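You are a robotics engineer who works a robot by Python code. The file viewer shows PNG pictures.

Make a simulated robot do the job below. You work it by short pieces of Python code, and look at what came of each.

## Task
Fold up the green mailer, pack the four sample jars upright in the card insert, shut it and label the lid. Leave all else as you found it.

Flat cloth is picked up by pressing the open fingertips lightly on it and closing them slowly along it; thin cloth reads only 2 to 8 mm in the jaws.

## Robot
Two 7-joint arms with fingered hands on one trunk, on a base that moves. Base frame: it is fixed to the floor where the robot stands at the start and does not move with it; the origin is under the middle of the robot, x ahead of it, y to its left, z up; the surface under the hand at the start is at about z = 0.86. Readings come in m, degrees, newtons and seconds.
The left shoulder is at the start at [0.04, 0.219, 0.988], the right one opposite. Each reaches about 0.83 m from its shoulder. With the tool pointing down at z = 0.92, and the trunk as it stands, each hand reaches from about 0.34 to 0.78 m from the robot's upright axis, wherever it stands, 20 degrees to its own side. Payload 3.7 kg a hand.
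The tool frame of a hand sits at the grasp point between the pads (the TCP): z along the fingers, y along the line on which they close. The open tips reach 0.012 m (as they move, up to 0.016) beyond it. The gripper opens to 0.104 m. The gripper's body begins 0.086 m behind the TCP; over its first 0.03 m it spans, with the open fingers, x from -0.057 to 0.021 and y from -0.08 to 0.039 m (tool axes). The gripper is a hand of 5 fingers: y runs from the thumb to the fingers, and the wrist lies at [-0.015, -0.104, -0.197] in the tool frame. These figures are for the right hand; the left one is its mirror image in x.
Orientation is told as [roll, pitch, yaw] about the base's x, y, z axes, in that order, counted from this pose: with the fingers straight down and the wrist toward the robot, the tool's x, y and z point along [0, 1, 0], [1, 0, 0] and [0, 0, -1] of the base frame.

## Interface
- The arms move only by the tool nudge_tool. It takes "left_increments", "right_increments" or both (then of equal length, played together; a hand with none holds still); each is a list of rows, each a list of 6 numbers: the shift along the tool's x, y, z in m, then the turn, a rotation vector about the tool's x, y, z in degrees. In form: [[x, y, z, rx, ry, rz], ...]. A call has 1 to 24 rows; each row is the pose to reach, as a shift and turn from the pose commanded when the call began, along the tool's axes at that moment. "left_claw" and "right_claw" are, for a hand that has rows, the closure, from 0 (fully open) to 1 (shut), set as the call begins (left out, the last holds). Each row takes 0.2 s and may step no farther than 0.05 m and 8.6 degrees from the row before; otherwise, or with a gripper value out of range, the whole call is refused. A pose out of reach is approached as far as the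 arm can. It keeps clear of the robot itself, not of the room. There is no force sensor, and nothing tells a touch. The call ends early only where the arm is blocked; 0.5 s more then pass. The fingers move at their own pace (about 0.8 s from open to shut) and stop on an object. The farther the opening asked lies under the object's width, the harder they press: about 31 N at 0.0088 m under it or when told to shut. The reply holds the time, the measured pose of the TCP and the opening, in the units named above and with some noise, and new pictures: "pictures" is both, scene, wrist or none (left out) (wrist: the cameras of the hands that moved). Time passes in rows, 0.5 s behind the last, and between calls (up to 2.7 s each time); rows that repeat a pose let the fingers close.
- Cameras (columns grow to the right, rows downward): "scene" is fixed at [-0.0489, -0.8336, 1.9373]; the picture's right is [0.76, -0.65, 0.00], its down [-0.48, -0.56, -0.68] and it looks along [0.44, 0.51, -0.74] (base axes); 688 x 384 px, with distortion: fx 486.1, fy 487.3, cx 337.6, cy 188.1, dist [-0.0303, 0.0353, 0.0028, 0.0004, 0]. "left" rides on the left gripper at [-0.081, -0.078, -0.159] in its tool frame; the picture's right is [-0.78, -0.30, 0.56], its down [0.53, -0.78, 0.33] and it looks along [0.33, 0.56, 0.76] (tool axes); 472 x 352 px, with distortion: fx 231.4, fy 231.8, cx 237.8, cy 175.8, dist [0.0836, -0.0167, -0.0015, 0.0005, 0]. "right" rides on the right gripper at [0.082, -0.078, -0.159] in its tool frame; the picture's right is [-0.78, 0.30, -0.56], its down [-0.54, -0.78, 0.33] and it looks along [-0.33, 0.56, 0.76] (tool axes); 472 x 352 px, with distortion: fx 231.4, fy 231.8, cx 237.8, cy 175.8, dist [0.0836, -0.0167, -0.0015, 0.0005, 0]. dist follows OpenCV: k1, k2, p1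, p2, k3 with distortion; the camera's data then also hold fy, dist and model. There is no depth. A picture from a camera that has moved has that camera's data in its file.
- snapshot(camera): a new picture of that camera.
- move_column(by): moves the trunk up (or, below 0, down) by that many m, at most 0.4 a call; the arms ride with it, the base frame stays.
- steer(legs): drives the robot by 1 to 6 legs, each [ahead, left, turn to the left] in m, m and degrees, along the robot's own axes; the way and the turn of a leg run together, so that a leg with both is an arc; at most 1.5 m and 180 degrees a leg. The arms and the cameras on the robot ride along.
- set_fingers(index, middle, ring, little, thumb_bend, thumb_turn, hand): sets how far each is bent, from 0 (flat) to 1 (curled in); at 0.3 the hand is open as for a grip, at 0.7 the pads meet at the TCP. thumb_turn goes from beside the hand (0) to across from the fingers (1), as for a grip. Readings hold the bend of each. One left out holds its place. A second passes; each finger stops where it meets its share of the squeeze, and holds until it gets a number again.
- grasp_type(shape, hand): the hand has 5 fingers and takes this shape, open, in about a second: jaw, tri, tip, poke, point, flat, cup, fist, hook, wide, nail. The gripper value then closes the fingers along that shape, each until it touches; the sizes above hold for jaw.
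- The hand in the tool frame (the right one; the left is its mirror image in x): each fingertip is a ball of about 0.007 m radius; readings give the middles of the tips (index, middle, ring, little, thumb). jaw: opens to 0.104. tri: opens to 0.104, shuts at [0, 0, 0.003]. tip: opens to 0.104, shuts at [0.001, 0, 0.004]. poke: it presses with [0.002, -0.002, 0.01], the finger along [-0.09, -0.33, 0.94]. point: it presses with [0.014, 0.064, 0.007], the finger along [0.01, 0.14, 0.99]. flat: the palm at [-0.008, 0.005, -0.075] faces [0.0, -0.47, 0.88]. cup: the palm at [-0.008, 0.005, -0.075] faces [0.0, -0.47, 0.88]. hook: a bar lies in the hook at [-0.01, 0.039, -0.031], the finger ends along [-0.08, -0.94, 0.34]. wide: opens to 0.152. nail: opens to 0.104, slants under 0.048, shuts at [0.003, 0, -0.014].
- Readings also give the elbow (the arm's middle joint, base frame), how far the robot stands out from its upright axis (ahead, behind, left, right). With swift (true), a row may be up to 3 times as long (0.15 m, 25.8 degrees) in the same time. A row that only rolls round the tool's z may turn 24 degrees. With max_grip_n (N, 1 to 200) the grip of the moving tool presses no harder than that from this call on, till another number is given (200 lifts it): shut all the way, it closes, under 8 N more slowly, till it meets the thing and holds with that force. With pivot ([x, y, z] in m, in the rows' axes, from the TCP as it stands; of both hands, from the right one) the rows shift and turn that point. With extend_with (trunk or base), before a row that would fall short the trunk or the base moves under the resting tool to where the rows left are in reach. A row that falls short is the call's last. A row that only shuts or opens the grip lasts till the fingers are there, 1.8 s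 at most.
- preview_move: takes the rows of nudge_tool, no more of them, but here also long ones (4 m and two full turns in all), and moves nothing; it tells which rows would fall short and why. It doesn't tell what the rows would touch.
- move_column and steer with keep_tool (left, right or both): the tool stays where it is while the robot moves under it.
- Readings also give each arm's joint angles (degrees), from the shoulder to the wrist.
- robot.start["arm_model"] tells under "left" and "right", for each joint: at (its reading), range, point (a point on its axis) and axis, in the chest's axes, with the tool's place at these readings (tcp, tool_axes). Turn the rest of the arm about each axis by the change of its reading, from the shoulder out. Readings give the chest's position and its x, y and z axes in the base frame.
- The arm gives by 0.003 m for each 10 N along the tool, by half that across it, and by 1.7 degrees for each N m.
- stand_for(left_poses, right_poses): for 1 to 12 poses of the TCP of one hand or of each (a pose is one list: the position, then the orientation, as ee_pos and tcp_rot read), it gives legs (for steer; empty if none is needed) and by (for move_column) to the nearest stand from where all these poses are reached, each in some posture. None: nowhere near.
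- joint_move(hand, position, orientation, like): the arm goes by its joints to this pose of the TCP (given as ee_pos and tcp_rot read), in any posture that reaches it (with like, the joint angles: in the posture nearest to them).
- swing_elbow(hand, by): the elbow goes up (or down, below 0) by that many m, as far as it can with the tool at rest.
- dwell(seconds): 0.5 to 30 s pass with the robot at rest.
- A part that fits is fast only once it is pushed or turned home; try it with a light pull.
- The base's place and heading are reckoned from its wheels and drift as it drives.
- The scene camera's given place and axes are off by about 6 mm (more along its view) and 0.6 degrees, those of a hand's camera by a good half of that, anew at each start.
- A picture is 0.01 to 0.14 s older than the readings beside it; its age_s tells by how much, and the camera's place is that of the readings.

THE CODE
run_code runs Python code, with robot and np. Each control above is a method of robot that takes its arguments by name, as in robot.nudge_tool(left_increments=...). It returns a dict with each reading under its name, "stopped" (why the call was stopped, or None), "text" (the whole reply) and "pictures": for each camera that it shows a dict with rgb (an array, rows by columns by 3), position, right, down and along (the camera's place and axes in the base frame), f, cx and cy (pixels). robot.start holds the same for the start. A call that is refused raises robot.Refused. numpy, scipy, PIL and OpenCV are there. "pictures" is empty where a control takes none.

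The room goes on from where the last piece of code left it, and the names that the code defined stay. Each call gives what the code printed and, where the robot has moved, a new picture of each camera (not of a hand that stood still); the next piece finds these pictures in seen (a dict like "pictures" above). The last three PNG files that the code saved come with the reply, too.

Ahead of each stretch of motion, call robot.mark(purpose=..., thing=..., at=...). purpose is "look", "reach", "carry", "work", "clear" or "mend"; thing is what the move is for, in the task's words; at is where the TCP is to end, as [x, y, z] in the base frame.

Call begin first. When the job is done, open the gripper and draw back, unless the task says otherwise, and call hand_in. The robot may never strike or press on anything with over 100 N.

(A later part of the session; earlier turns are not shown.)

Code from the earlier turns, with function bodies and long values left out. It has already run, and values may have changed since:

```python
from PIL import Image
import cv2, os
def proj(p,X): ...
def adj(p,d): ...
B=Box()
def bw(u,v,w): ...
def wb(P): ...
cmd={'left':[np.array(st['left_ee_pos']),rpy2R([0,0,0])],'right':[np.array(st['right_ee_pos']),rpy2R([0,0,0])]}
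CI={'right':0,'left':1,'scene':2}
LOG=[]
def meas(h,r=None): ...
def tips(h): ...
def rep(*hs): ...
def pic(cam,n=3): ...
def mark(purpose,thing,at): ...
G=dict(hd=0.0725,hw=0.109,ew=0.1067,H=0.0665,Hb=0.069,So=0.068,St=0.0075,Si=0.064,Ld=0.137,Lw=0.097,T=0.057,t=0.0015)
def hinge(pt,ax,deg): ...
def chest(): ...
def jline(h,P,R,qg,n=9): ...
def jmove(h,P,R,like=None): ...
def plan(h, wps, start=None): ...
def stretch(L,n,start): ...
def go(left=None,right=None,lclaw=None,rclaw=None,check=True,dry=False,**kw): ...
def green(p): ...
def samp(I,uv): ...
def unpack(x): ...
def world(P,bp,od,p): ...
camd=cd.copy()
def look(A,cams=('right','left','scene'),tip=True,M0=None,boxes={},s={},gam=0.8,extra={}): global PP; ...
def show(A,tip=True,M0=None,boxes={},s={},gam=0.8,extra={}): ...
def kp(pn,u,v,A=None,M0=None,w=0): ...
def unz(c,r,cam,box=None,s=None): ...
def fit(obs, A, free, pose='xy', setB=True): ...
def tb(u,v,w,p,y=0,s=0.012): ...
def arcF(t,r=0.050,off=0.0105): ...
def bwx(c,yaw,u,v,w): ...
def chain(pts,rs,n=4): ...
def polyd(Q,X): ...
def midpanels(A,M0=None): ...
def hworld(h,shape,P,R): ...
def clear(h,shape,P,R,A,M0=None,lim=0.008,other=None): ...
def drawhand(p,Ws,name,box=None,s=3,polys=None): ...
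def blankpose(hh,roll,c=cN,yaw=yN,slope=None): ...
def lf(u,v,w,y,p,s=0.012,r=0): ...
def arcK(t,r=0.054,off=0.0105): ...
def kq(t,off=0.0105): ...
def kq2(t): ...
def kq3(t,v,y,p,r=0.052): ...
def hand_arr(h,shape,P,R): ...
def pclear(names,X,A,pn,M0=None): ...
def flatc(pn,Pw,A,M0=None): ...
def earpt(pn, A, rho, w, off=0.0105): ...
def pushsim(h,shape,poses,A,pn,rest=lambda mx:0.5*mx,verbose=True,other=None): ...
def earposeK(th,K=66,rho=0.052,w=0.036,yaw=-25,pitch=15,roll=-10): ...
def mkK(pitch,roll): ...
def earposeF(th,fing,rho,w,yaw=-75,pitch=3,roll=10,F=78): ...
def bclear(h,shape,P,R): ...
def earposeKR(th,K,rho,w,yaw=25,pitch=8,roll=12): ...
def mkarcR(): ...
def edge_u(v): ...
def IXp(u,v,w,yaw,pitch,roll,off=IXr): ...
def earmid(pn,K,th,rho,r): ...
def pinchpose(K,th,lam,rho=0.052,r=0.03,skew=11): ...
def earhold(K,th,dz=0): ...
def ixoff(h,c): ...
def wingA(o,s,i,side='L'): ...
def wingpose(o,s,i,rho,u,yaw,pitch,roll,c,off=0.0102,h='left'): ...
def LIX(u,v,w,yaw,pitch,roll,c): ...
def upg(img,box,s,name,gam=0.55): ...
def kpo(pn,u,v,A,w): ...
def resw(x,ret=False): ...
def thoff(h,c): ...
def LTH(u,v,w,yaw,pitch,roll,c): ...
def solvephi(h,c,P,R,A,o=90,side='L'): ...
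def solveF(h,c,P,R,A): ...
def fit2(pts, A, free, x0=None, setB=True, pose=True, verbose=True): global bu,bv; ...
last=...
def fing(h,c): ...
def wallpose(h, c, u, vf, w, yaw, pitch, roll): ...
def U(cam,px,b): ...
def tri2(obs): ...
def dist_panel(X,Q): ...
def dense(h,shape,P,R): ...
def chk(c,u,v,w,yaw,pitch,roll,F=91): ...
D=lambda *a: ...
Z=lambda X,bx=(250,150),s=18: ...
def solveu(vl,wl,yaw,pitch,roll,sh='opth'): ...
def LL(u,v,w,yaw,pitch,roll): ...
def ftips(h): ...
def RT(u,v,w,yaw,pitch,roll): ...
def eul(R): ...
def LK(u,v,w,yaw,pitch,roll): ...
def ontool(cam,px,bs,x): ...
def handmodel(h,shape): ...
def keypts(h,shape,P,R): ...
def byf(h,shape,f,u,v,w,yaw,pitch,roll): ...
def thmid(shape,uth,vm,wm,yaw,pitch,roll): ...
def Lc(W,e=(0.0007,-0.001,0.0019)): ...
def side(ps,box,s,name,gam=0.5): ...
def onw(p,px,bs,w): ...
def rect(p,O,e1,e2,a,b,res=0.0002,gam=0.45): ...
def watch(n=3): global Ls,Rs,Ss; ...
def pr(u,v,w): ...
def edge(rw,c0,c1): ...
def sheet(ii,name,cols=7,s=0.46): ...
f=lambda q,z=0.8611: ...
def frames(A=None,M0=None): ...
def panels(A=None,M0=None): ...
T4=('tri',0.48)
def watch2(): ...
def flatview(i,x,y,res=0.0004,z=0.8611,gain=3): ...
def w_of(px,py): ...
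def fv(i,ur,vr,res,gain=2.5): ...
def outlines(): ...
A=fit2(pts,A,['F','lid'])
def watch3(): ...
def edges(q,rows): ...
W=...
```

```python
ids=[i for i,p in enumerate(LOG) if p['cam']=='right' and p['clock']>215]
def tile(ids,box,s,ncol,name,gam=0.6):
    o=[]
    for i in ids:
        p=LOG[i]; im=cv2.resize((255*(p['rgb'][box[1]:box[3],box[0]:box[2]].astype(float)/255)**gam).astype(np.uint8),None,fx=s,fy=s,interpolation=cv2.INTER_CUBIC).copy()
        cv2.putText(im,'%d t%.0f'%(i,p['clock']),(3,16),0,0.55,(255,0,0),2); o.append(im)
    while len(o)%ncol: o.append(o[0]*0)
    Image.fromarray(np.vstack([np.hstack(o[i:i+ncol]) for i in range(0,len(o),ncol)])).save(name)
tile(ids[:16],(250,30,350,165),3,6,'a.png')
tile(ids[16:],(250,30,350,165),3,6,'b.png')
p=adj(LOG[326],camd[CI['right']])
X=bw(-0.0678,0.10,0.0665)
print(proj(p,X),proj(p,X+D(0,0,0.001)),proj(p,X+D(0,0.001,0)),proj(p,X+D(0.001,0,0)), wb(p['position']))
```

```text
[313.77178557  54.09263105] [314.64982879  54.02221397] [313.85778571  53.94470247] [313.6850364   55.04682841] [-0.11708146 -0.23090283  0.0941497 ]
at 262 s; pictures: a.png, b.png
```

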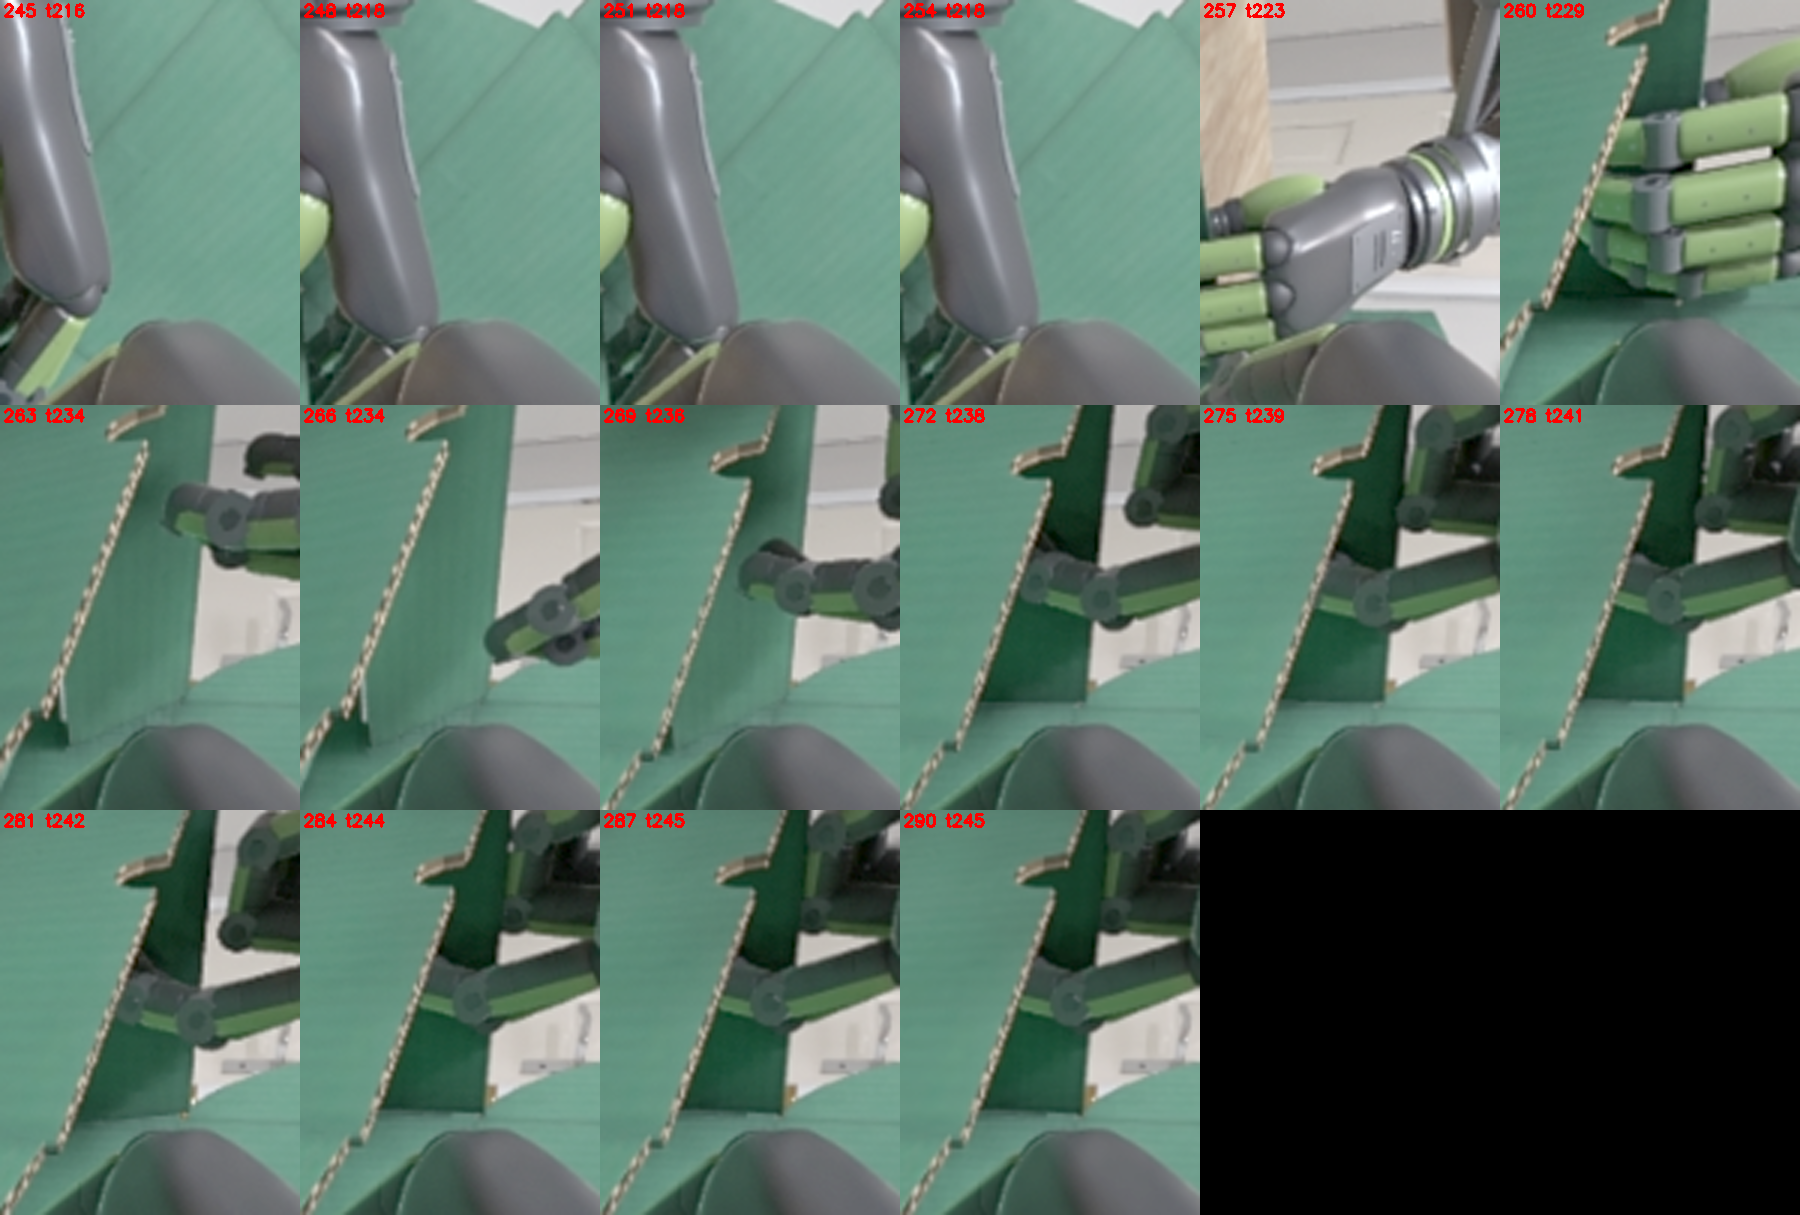

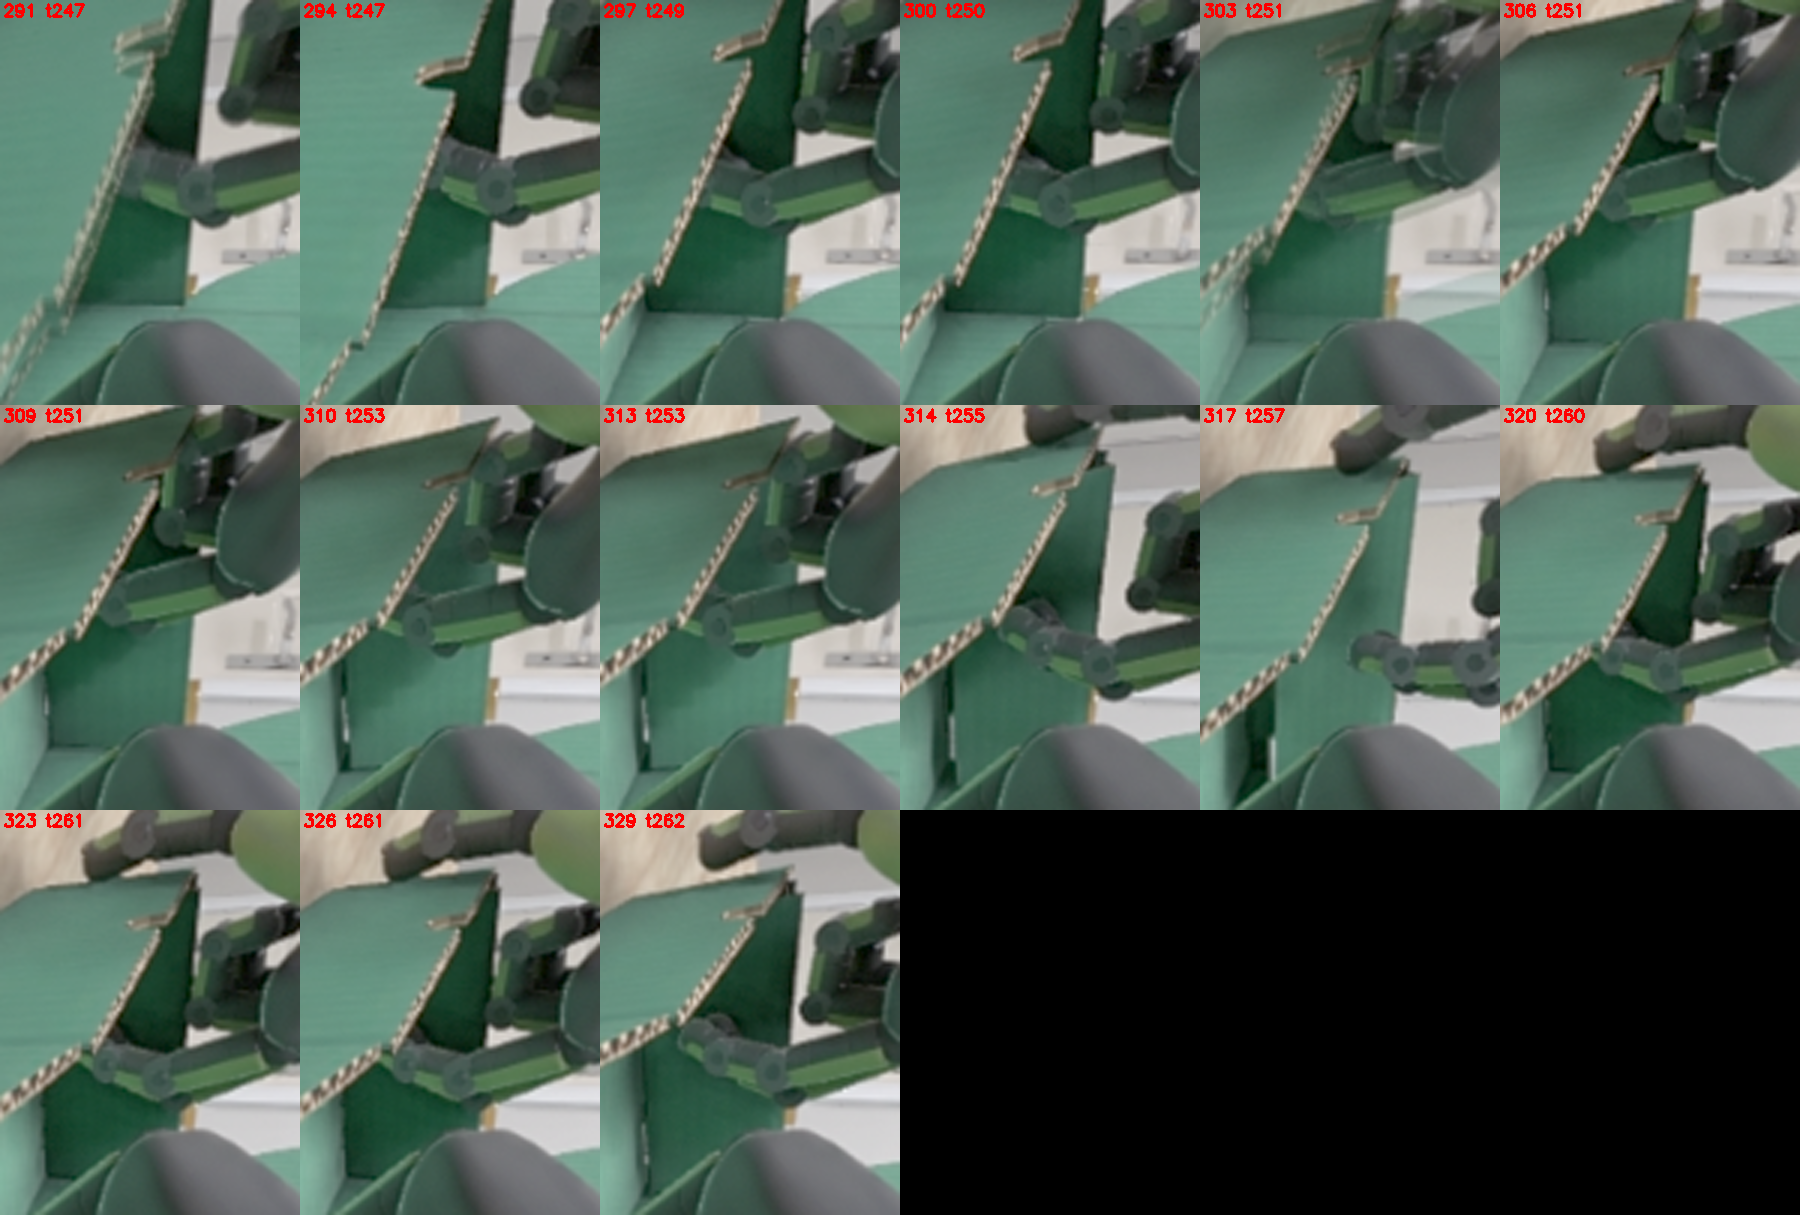

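```python
p=pic('right',10)
def zoom(p,box,s,gam=0.6,interp=cv2.INTER_LANCZOS4):
    return cv2.resize((255*(p['rgb'][box[1]:box[3],box[0]:box[2]].astype(float)/255)**gam).clip(0,255).astype(np.uint8),None,fx=s,fy=s,interpolation=interp)
Image.fromarray(np.hstack([zoom(p,(175,140,215,185),16),zoom(p,(250,110,290,155),16)])).save('a.png')
# contact sheet of all wrist pictures
idl=[i for i,q in enumerate(LOG) if q['cam']=='left']
def sheet2(ids,name,ncol=10,s=0.38):
    o=[]
    for i in ids:
        im=cv2.resize(LOG[i]['rgb'].astype(np.uint8),None,fx=s,fy=s,interpolation=cv2.INTER_AREA).copy(); cv2.putText(im,'%d t%.0f'%(i,LOG[i]['clock']),(3,14),0,0.45,(255,0,0),1); o.append(im)
    while len(o)%ncol: o.append(o[0]*0)
    Image.fromarray(np.vstack([np.hstack(o[i:i+ncol]) for i in range(0,len(o),ncol)])).save(name)
sheet2(idl[:90],'b.png')
idr=[i for i,q in enumerate(LOG) if q['cam']=='right']
sheet2(idr[:90],'c.png')
```

```text
at 262 s; pictures: a.png, b.png, c.png
```

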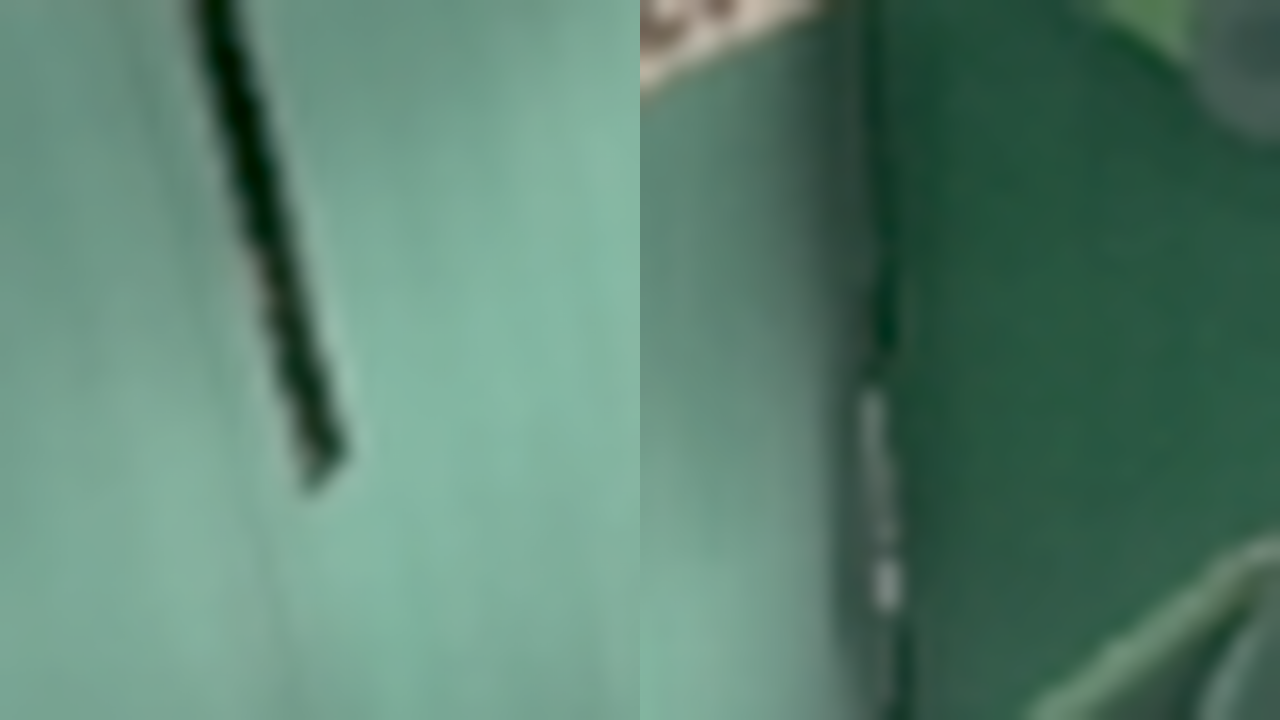

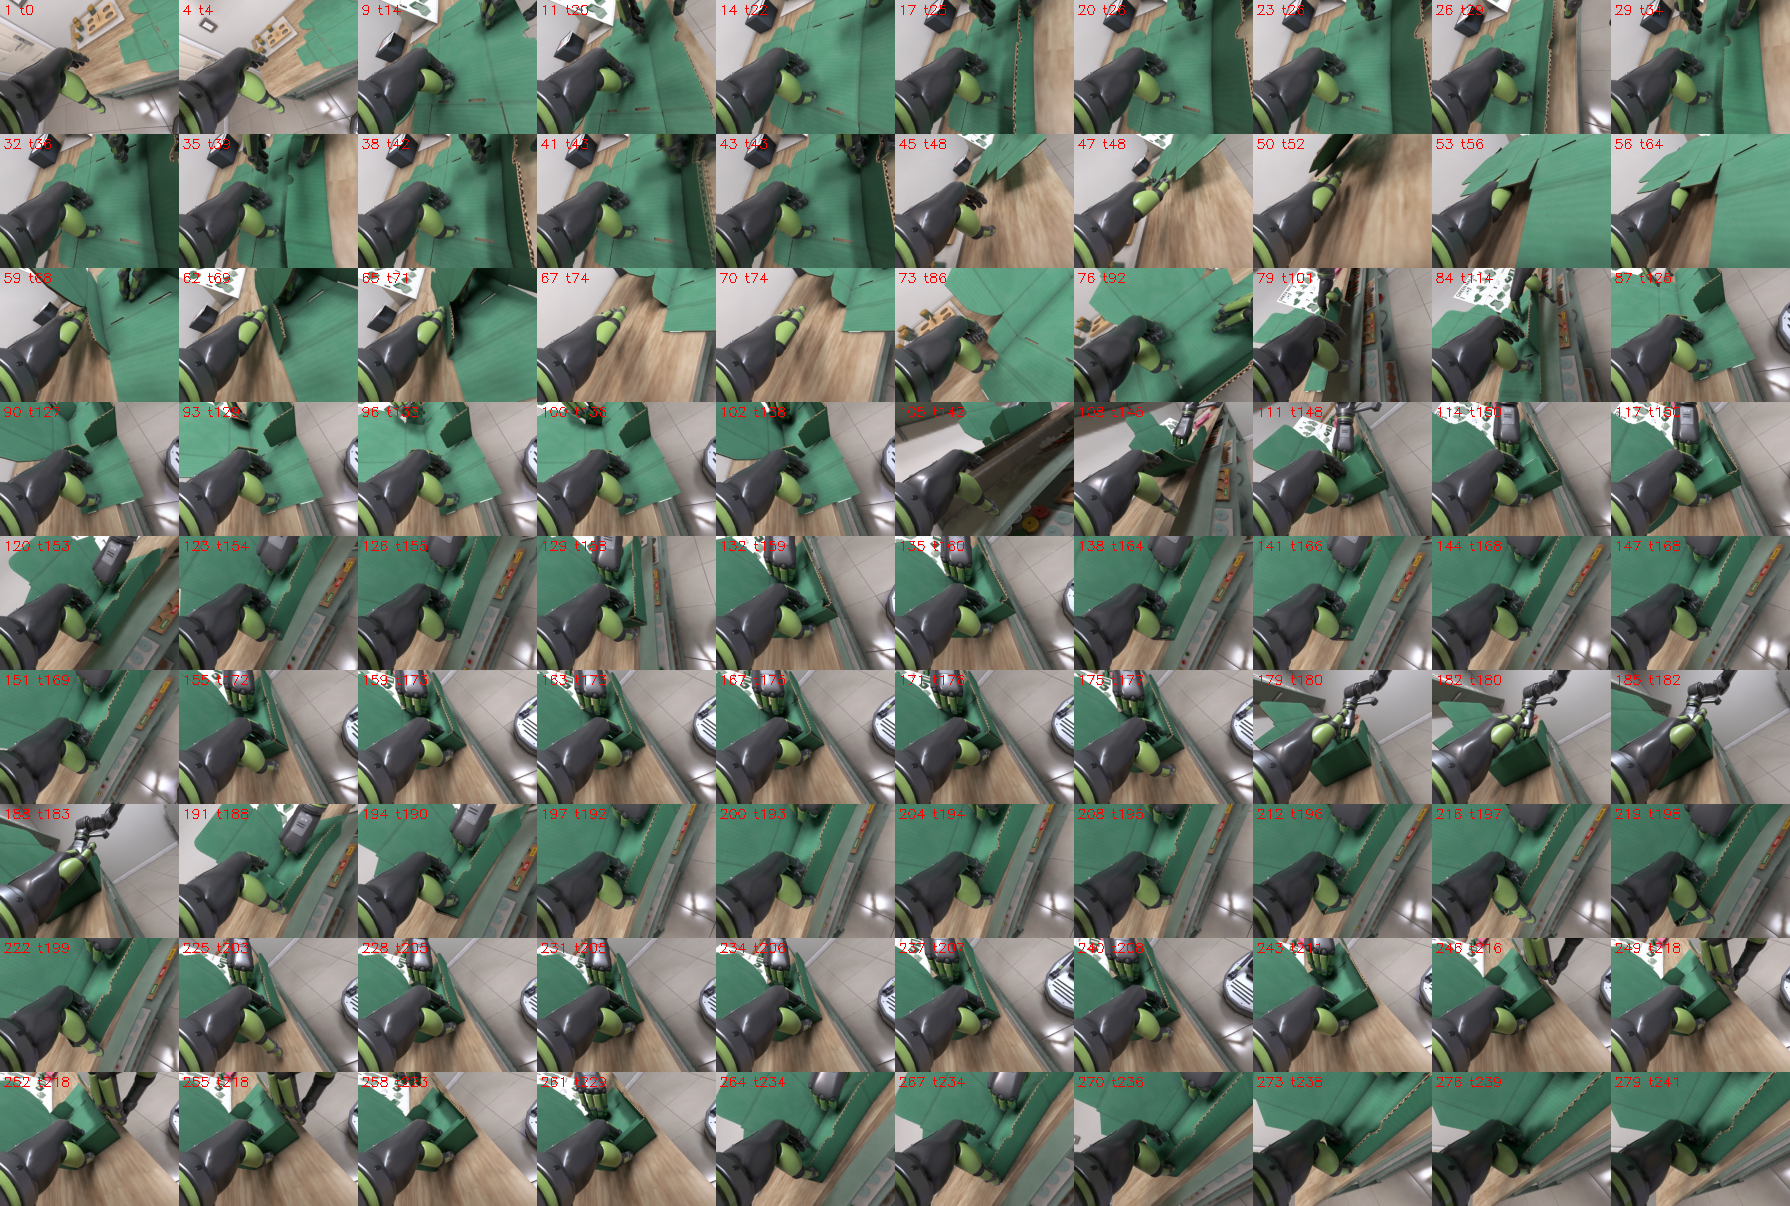

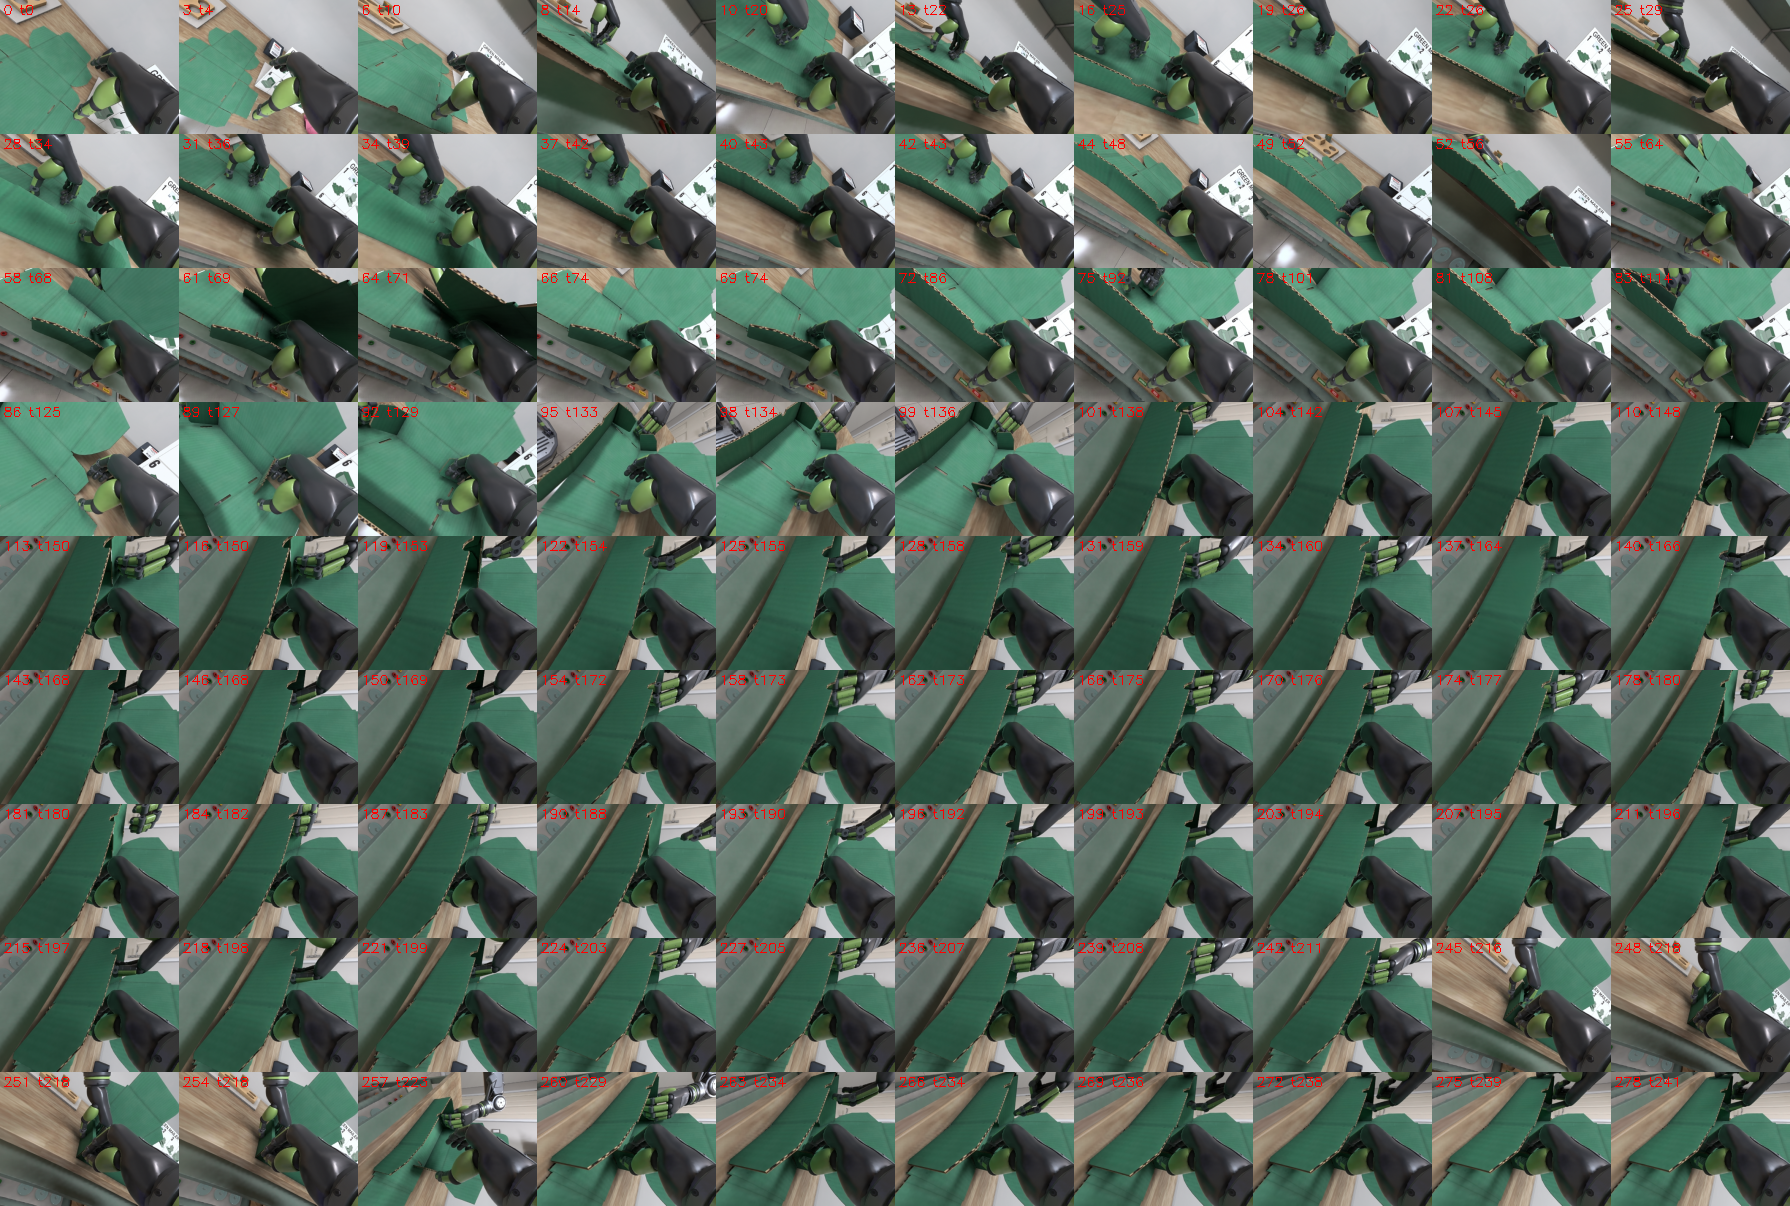

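```python
Image.fromarray(np.vstack([np.hstack([zoom(LOG[87],(240,255,420,325),5,0.8),zoom(LOG[96],(220,250,400,320),5,0.8)]),np.hstack([zoom(LOG[67],(240,130,420,200),5,0.8),zoom(LOG[9],(200,240,380,310),5,0.8)])])).save('a.png')
Image.fromarray(zoom(LOG[87],(0,0,472,352),3,0.8)).save('b.png')
```

```text
at 262 s; pictures: a.png, b.png
```

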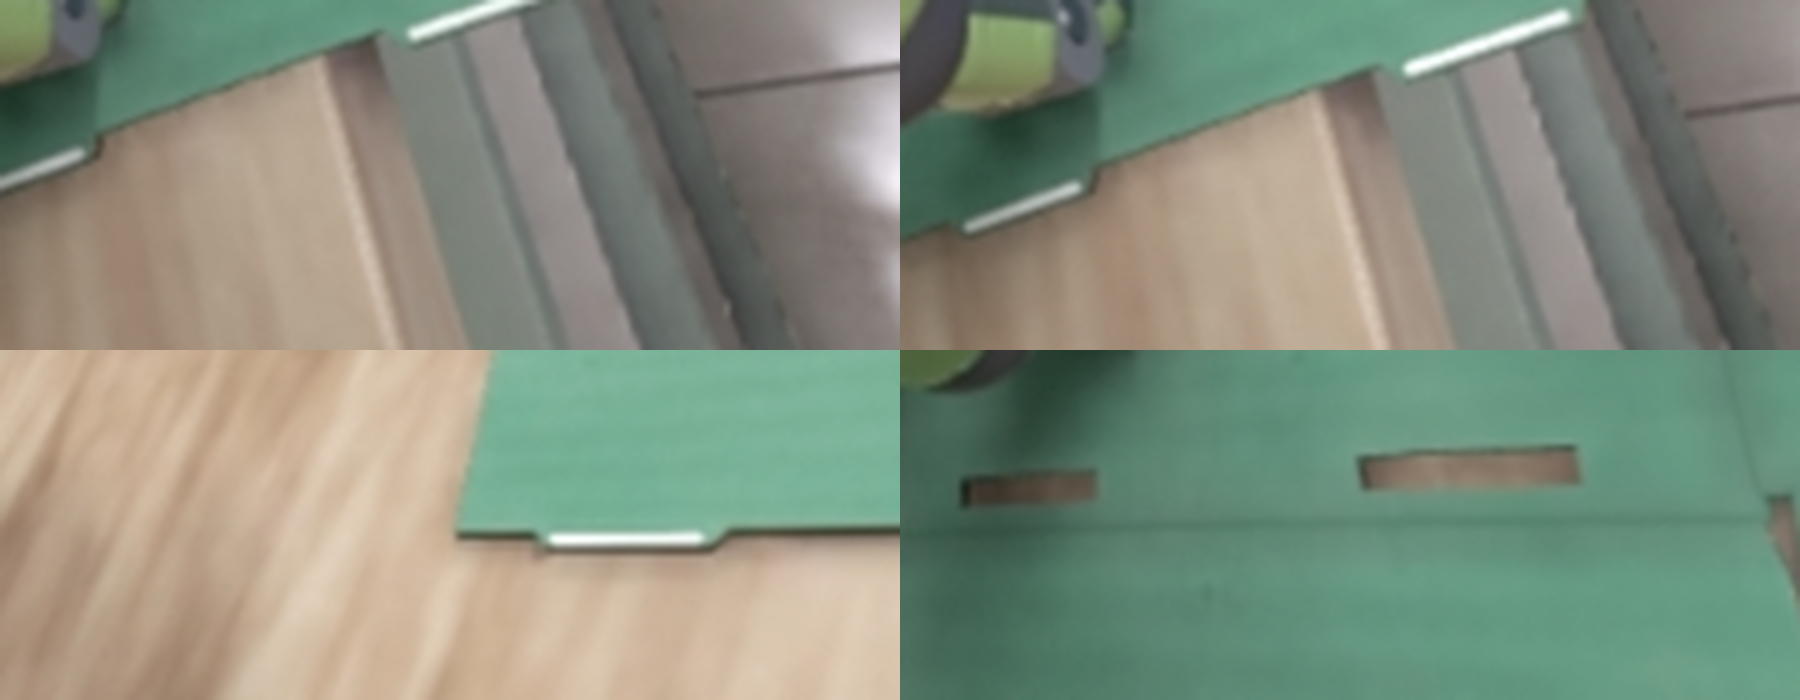

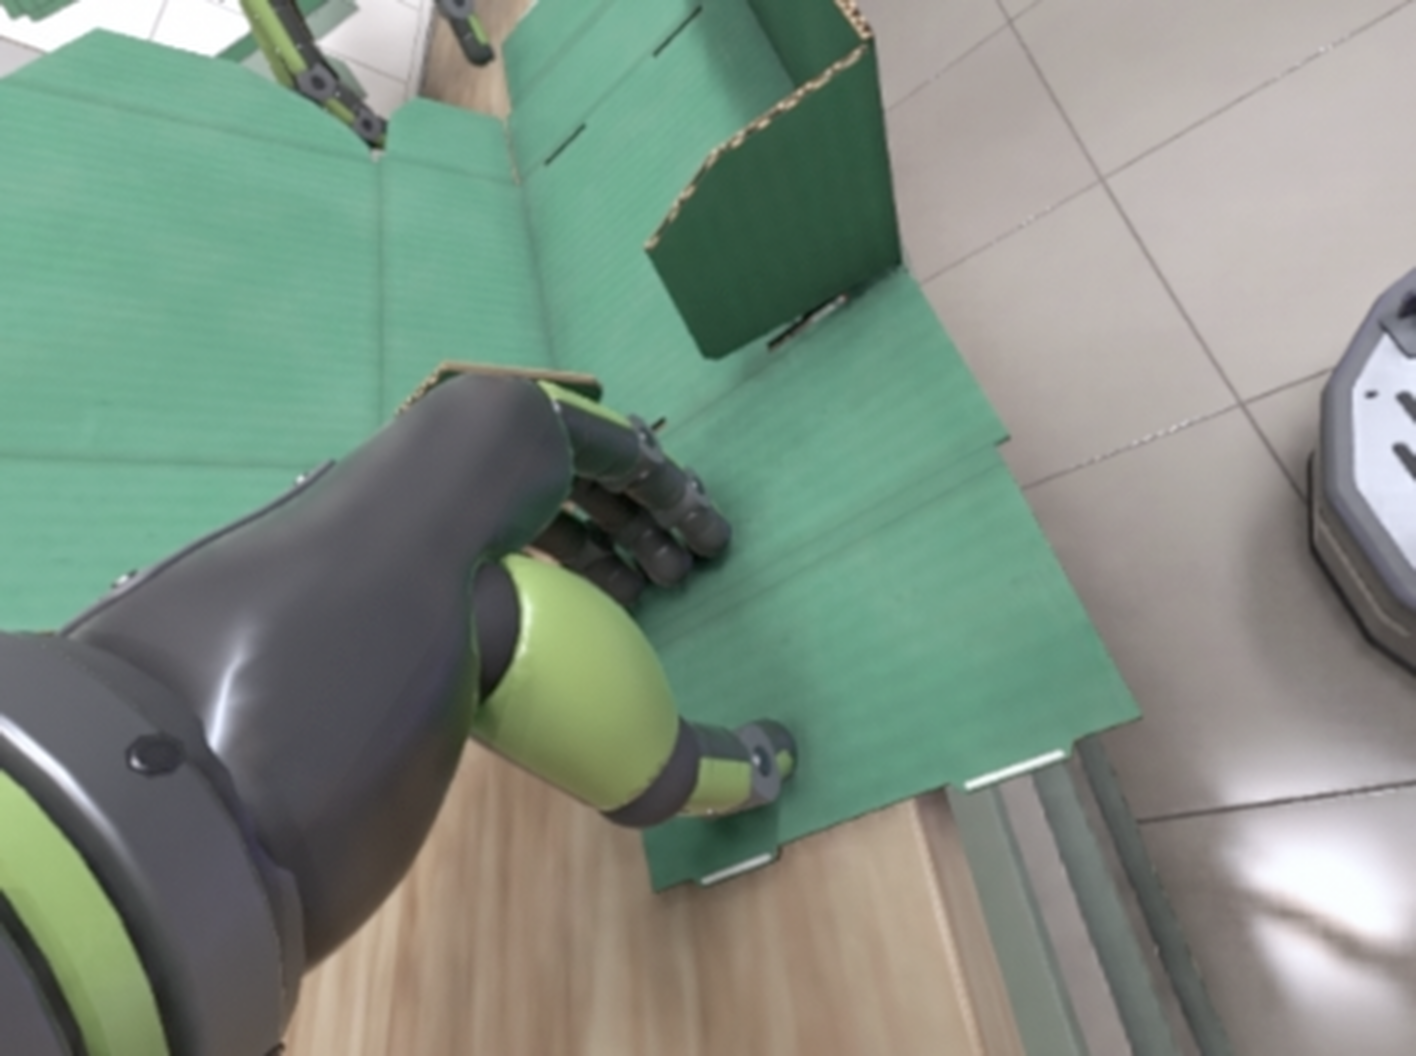

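```python
def zc(p,box,s,lo,hi,ch=0):
    g=p['rgb'][box[1]:box[3],box[0]:box[2],ch].astype(float)
    g=np.clip((g-lo)/(hi-lo),0,1)**0.6
    return cv2.resize((255*g).astype(np.uint8),None,fx=s,fy=s,interpolation=cv2.INTER_NEAREST)
ids=[300,306,309,313,320,323,326,329]
Image.fromarray(np.hstack([zc(LOG[i],(254,105,276,160),10,0,90) for i in ids])).save('a.png')
Image.fromarray(np.hstack([zoom(LOG[i],(305,40,325,70),16,0.6) for i in [314,317,320,323,329]])).save('b.png')
for i in (317,320,323,326,329):
    e=edges(LOG[i],range(46,70)); print(i,' '.join('%d:%.1f'%(k,v+0.12*(k-50)-300) for k,v in e.items()))
    print('   cam',np.round(LOG[i]['position'],4),np.round(LOG[i]['along'],4))
```

```text
317 46:13.9 47:17.6 48:19.2 49:19.5 50:19.5 51:19.6 52:21.4 53:23.2 54:23.2 55:23.3 56:23.3 57:23.3 58:23.1 59:23.1 60:23.1 61:23.0 62:23.1 63:23.2 64:23.2 65:23.1 66:23.0 67:23.0 68:23.1 69:23.1
   cam [ 0.323  -0.2118  0.9513] [ 0.7785  0.53   -0.3363]
320 49:16.2 50:16.5 51:18.0 52:18.1 53:18.1 54:18.1 55:19.5 56:20.4 57:20.5 58:20.4 59:20.3 60:20.3 61:20.4 62:20.5 63:20.3 64:20.3 65:20.3 66:20.3 67:20.4 68:20.4 69:20.4
   cam [ 0.3206 -0.2121  0.9497] [ 0.7792  0.5297 -0.3351]
323 49:14.3 50:14.7 51:15.9 52:16.0 53:15.9 54:16.0 55:16.5 56:17.4 57:17.4 58:17.5 59:17.5 60:17.5 61:17.6 62:17.6 63:17.6 64:17.6 65:17.7 66:17.6 67:17.5 68:17.6 69:17.6
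   cam [ 0.3229 -0.2113  0.9574] [ 0.7741  0.5308 -0.345 ]
326 49:14.2 50:14.7 51:15.8 52:15.9 53:15.9 54:16.0 55:16.4 56:17.4 57:17.4 58:17.5 59:17.5 60:17.5 61:17.6 62:17.6 63:17.6 64:17.6 65:17.7 66:17.6 67:17.5 68:17.6 69:17.6
   cam [ 0.3229 -0.2113  0.9574] [ 0.7741  0.5308 -0.345 ]
329 49:13.0 50:12.5 51:12.6 52:12.6 53:15.2 54:15.7 55:15.7 56:15.7 57:16.8 58:18.5 59:18.4 60:18.4 61:18.4 62:18.6 63:18.8 64:18.7 65:18.7 66:18.8 67:18.7 68:18.7 69:18.8
   cam [ 0.3239 -0.2122  0.9581] [ 0.7736  0.5301 -0.347 ]
at 262 s; pictures: a.png, b.png
```

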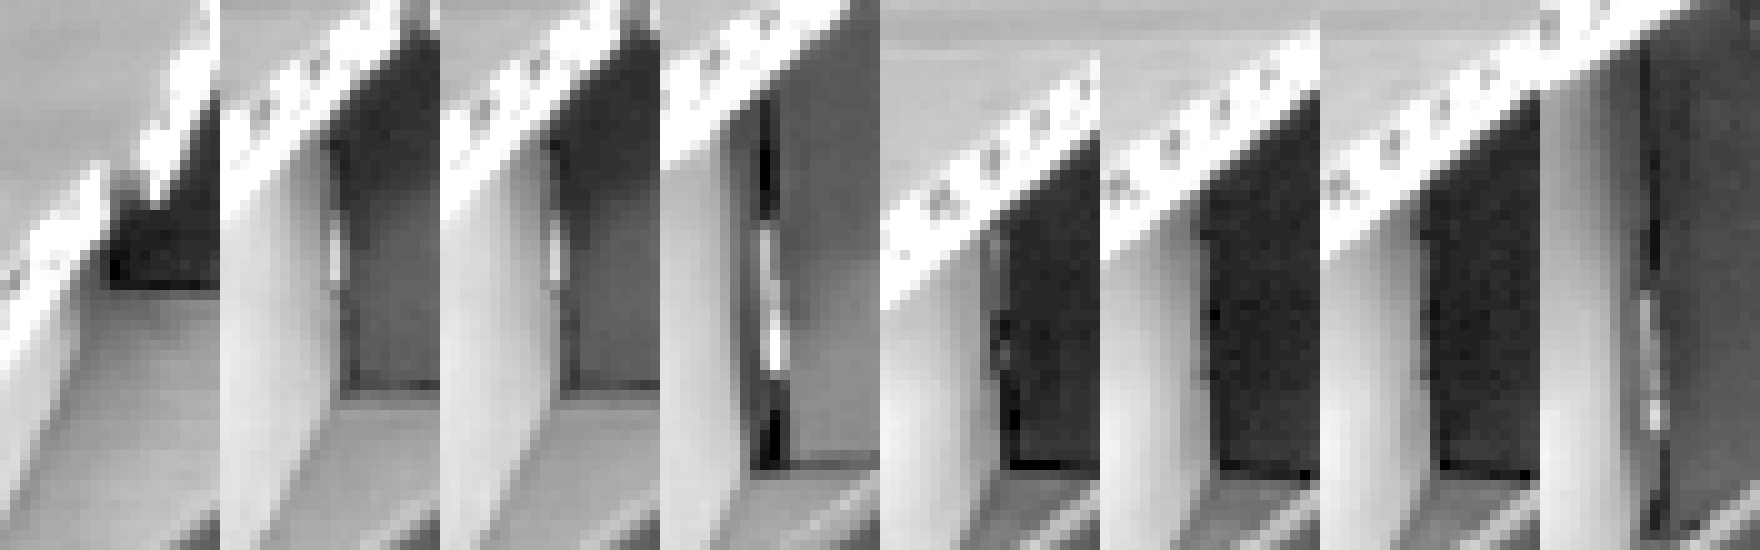

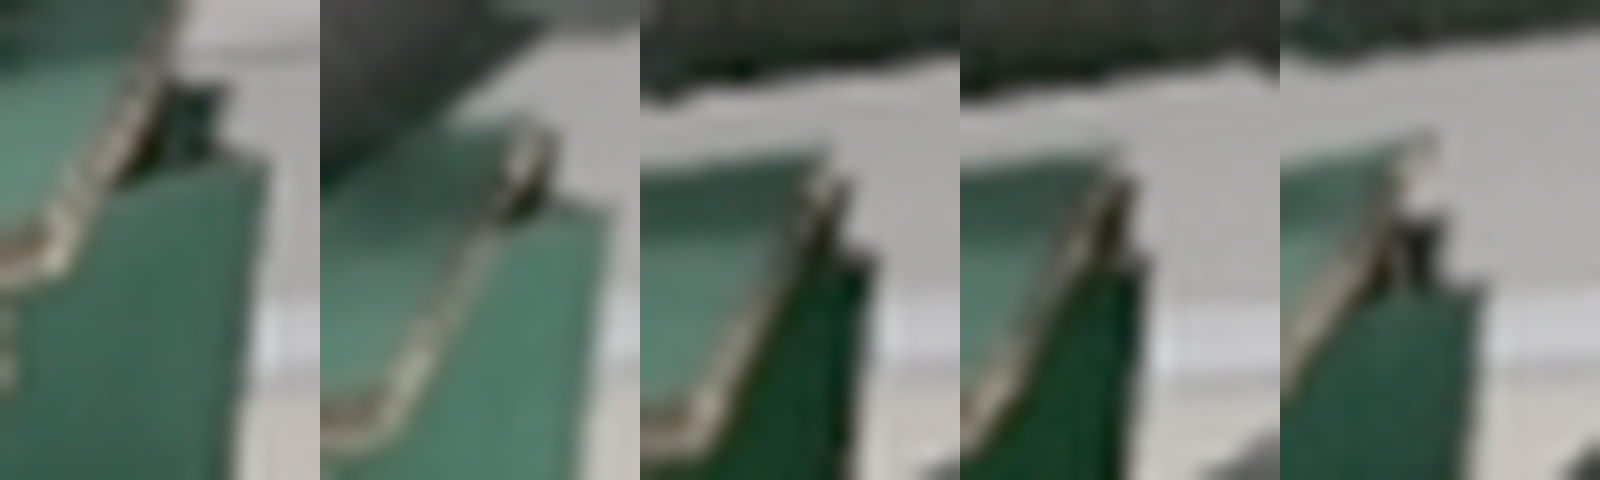

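```python
ids=[301,307,311,321,324,327,330]
o=[]
for i in ids:
    q=adj(LOG[i],camd[CI['left']]); c=np.round(proj(q,bw(-0.012,0.099,0))).astype(int).ravel()
    box=(c[0]-22,c[1]-30,c[0]+22,c[1]+22)
    g=LOG[i]['rgb'][box[1]:box[3],box[0]:box[2]].astype(float)
    g=np.clip(g/110,0,1)**0.7
    im=cv2.resize((255*g).astype(np.uint8),None,fx=10,fy=10,interpolation=cv2.INTER_CUBIC).copy(); cv2.putText(im,str(i),(3,16),0,0.6,(255,0,0),2); o.append(im); print(i,box)
o.append(o[0]*0)
Image.fromarray(np.vstack([np.hstack(o[:4]),np.hstack(o[4:])])).save('a.png')
```

```text
301 (np.int64(209), np.int64(142), np.int64(253), np.int64(194))
307 (np.int64(201), np.int64(134), np.int64(245), np.int64(186))
311 (np.int64(202), np.int64(144), np.int64(246), np.int64(196))
321 (np.int64(227), np.int64(164), np.int64(271), np.int64(216))
324 (np.int64(227), np.int64(164), np.int64(271), np.int64(216))
327 (np.int64(227), np.int64(164), np.int64(271), np.int64(216))
330 (np.int64(227), np.int64(164), np.int64(271), np.int64(216))
at 262 s; pictures: a.png
```

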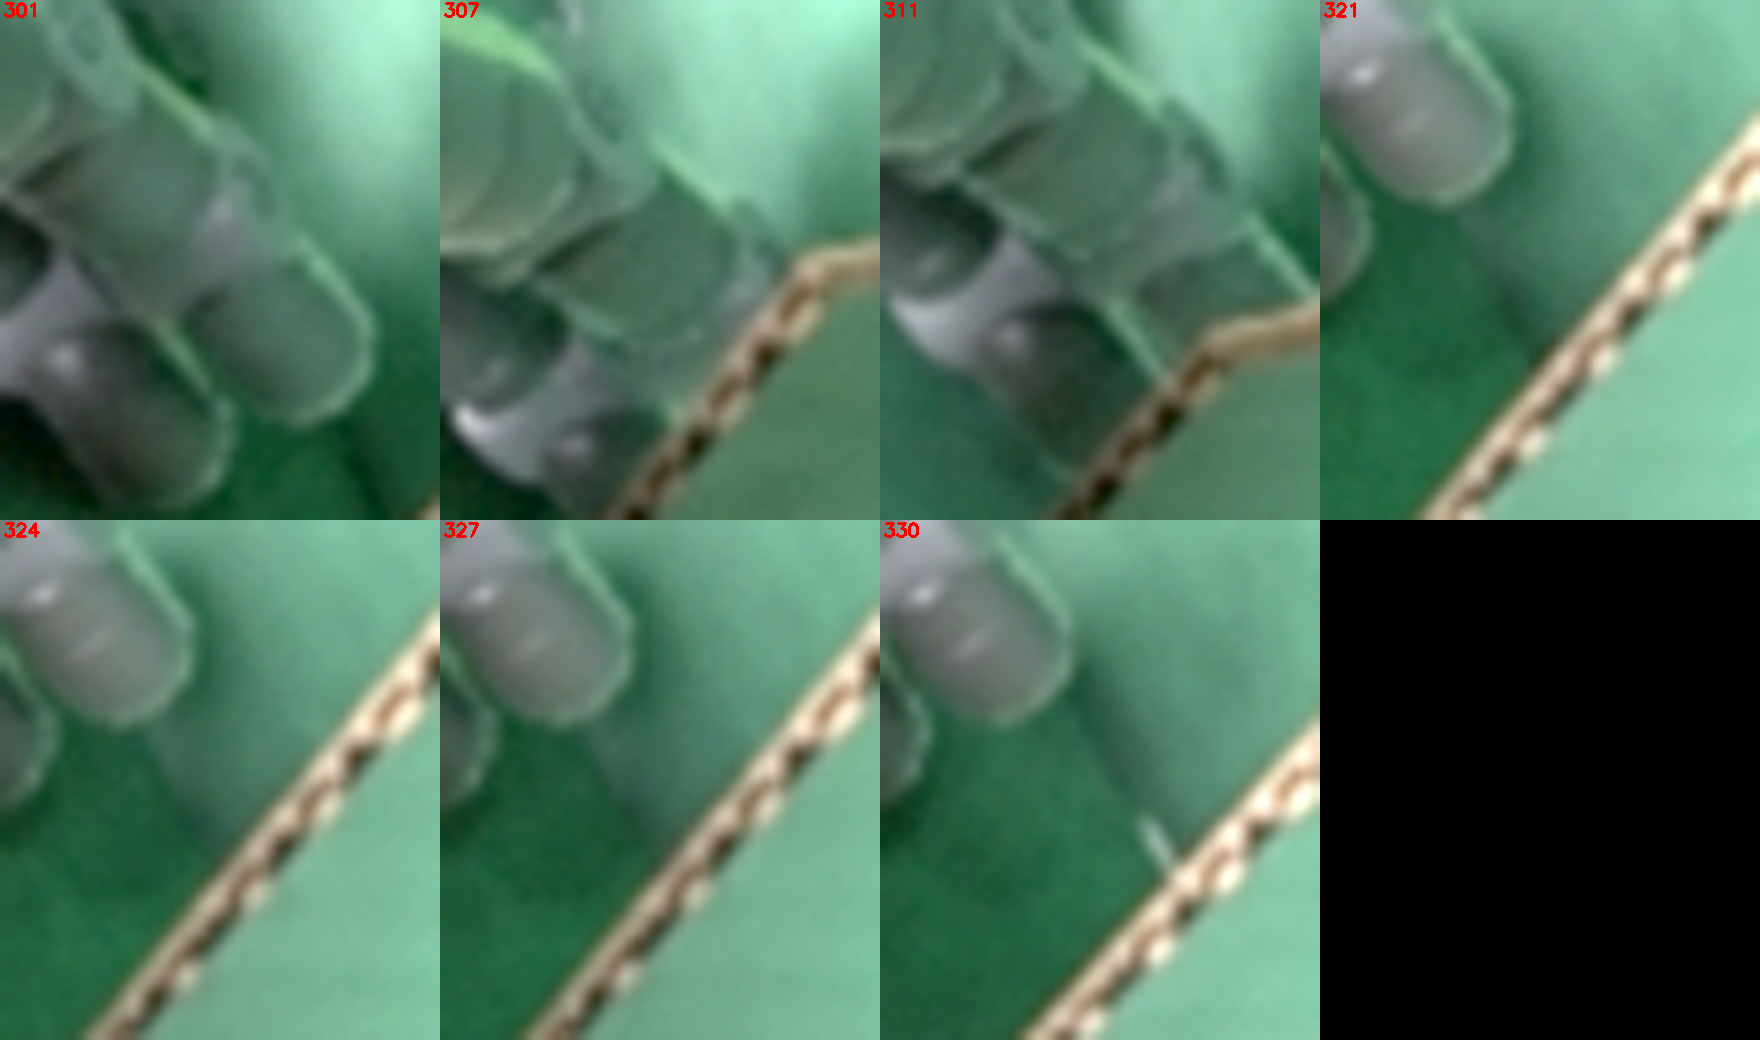

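```python
def anag(a,b,box,s):
    ga=zoom(a,box,s,0.6).mean(2); gb=zoom(b,box,s,0.6).mean(2)
    return np.dstack([ga,gb,gb]).astype(np.uint8)
Image.fromarray(anag(LOG[326],LOG[329],(40,20,350,300),4)).save('a.png')
Image.fromarray(anag(LOG[328],LOG[331],(230,80,380,270),6)).save('c.png')
rep(); print(last.keys())
print(last['text'])
```

```text
left tcp [0.4886 0.0646 0.9048] box [-0.0483  0.0835  0.0437] err mm [ 1.5 -1.   2. ] deg [-0.  -0.2 -0.1] gap 0.0544 bend [0.5, 0.49, 0.95, 0.96, 0.52, 1.0] q [ 67  19 -63  96  31 -95  37]
right tcp [ 0.4928 -0.1378  0.8938] box [ 0.0211 -0.1067  0.0327] err mm [0.1 1.1 0.7] deg [-0.3  0.2 -0.1] gap 0.0 bend [0.7, 0.71, 0.72, 0.73, 0.69, 1.0] q [ 67  44 -68  90  90 -44 -78]
dict_keys(['stopped', 'text', 'clock', 'left_ee_pos', 'left_tcp_rot', 'left_finger_gap', 'left_shape', 'left_bend', 'left_fingertips', 'left_joint angles', 'left_elbow', 'right_ee_pos', 'right_tcp_rot', 'right_finger_gap', 'right_shape', 'right_bend', 'right_fingertips', 'right_joint angles', 'right_elbow', "left joints allow a turn about the tool's z of", 'trunk travel left (down, up)', 'robot x, y, heading', 'stands out', 'chest position', 'chest axes', 'pictures'])
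clock: 262.4
left_ee_pos: [0.4886, 0.0646, 0.9048]
left_tcp_rot: [17.8, 0.8, -25.9]
left_finger_gap: 0.0544
left_shape: tri
left_bend: [0.5, 0.49, 0.95, 0.96, 0.52, 1.0]
left_fingertips: [[-0.0092, 0.0344, 0.0038], [0.0089, 0.0342, 0.0029], [0.0242, -0.0074, -0.055], [0.0372, -0.0078, -0.0617], [-0.0011, -0.0351, 0.004]]
left_joint angles: [67.2, 19.2, -63.3, 95.6, 30.9, -95.3, 37.1]
left_elbow: [0.2941, 0.3347, 1.011]
right_ee_pos: [0.4928, -0.1378, 0.8938]
right_tcp_rot: [-41.7, 0.2, 88.1]
right_finger_gap: 0.0
right_shape: jaw
right_bend: [0.7, 0.71, 0.72, 0.73, 0.69, 1.0]
right_fingertips: [[0.0054, 0.0052, 0.0039], [-0.0136, 0.0016, 0.0027], [-0.0273, 0.0005, -0.001], [-0.0422, -0.0015, -0.013], [0.0002, -0.0077, 0.0023]]
right_joint angles: [66.7, 44.2, -67.6, 89.9, 90.5, -44.3, -77.6]
right_elbow: [0.109, -0.3764, 1.0311]
left joints allow a turn about the tool's z of: [120.0, -40.0]
trunk travel left (down, up): [-0.355, 0.116]
robot x, y, heading: [-0.0767, 0.0903, -9.9]
stands out: [0.635, 0.37, 0.377, 0.504]
chest position: [-0.0749, 0.0899, 1.1184]
chest axes: [[0.9847, -0.174, -0.0026], [0.174, 0.9847, 0.0009], [0.0025, -0.0013, 1.0]]
at 262 s; pictures: a.png, c.png
```

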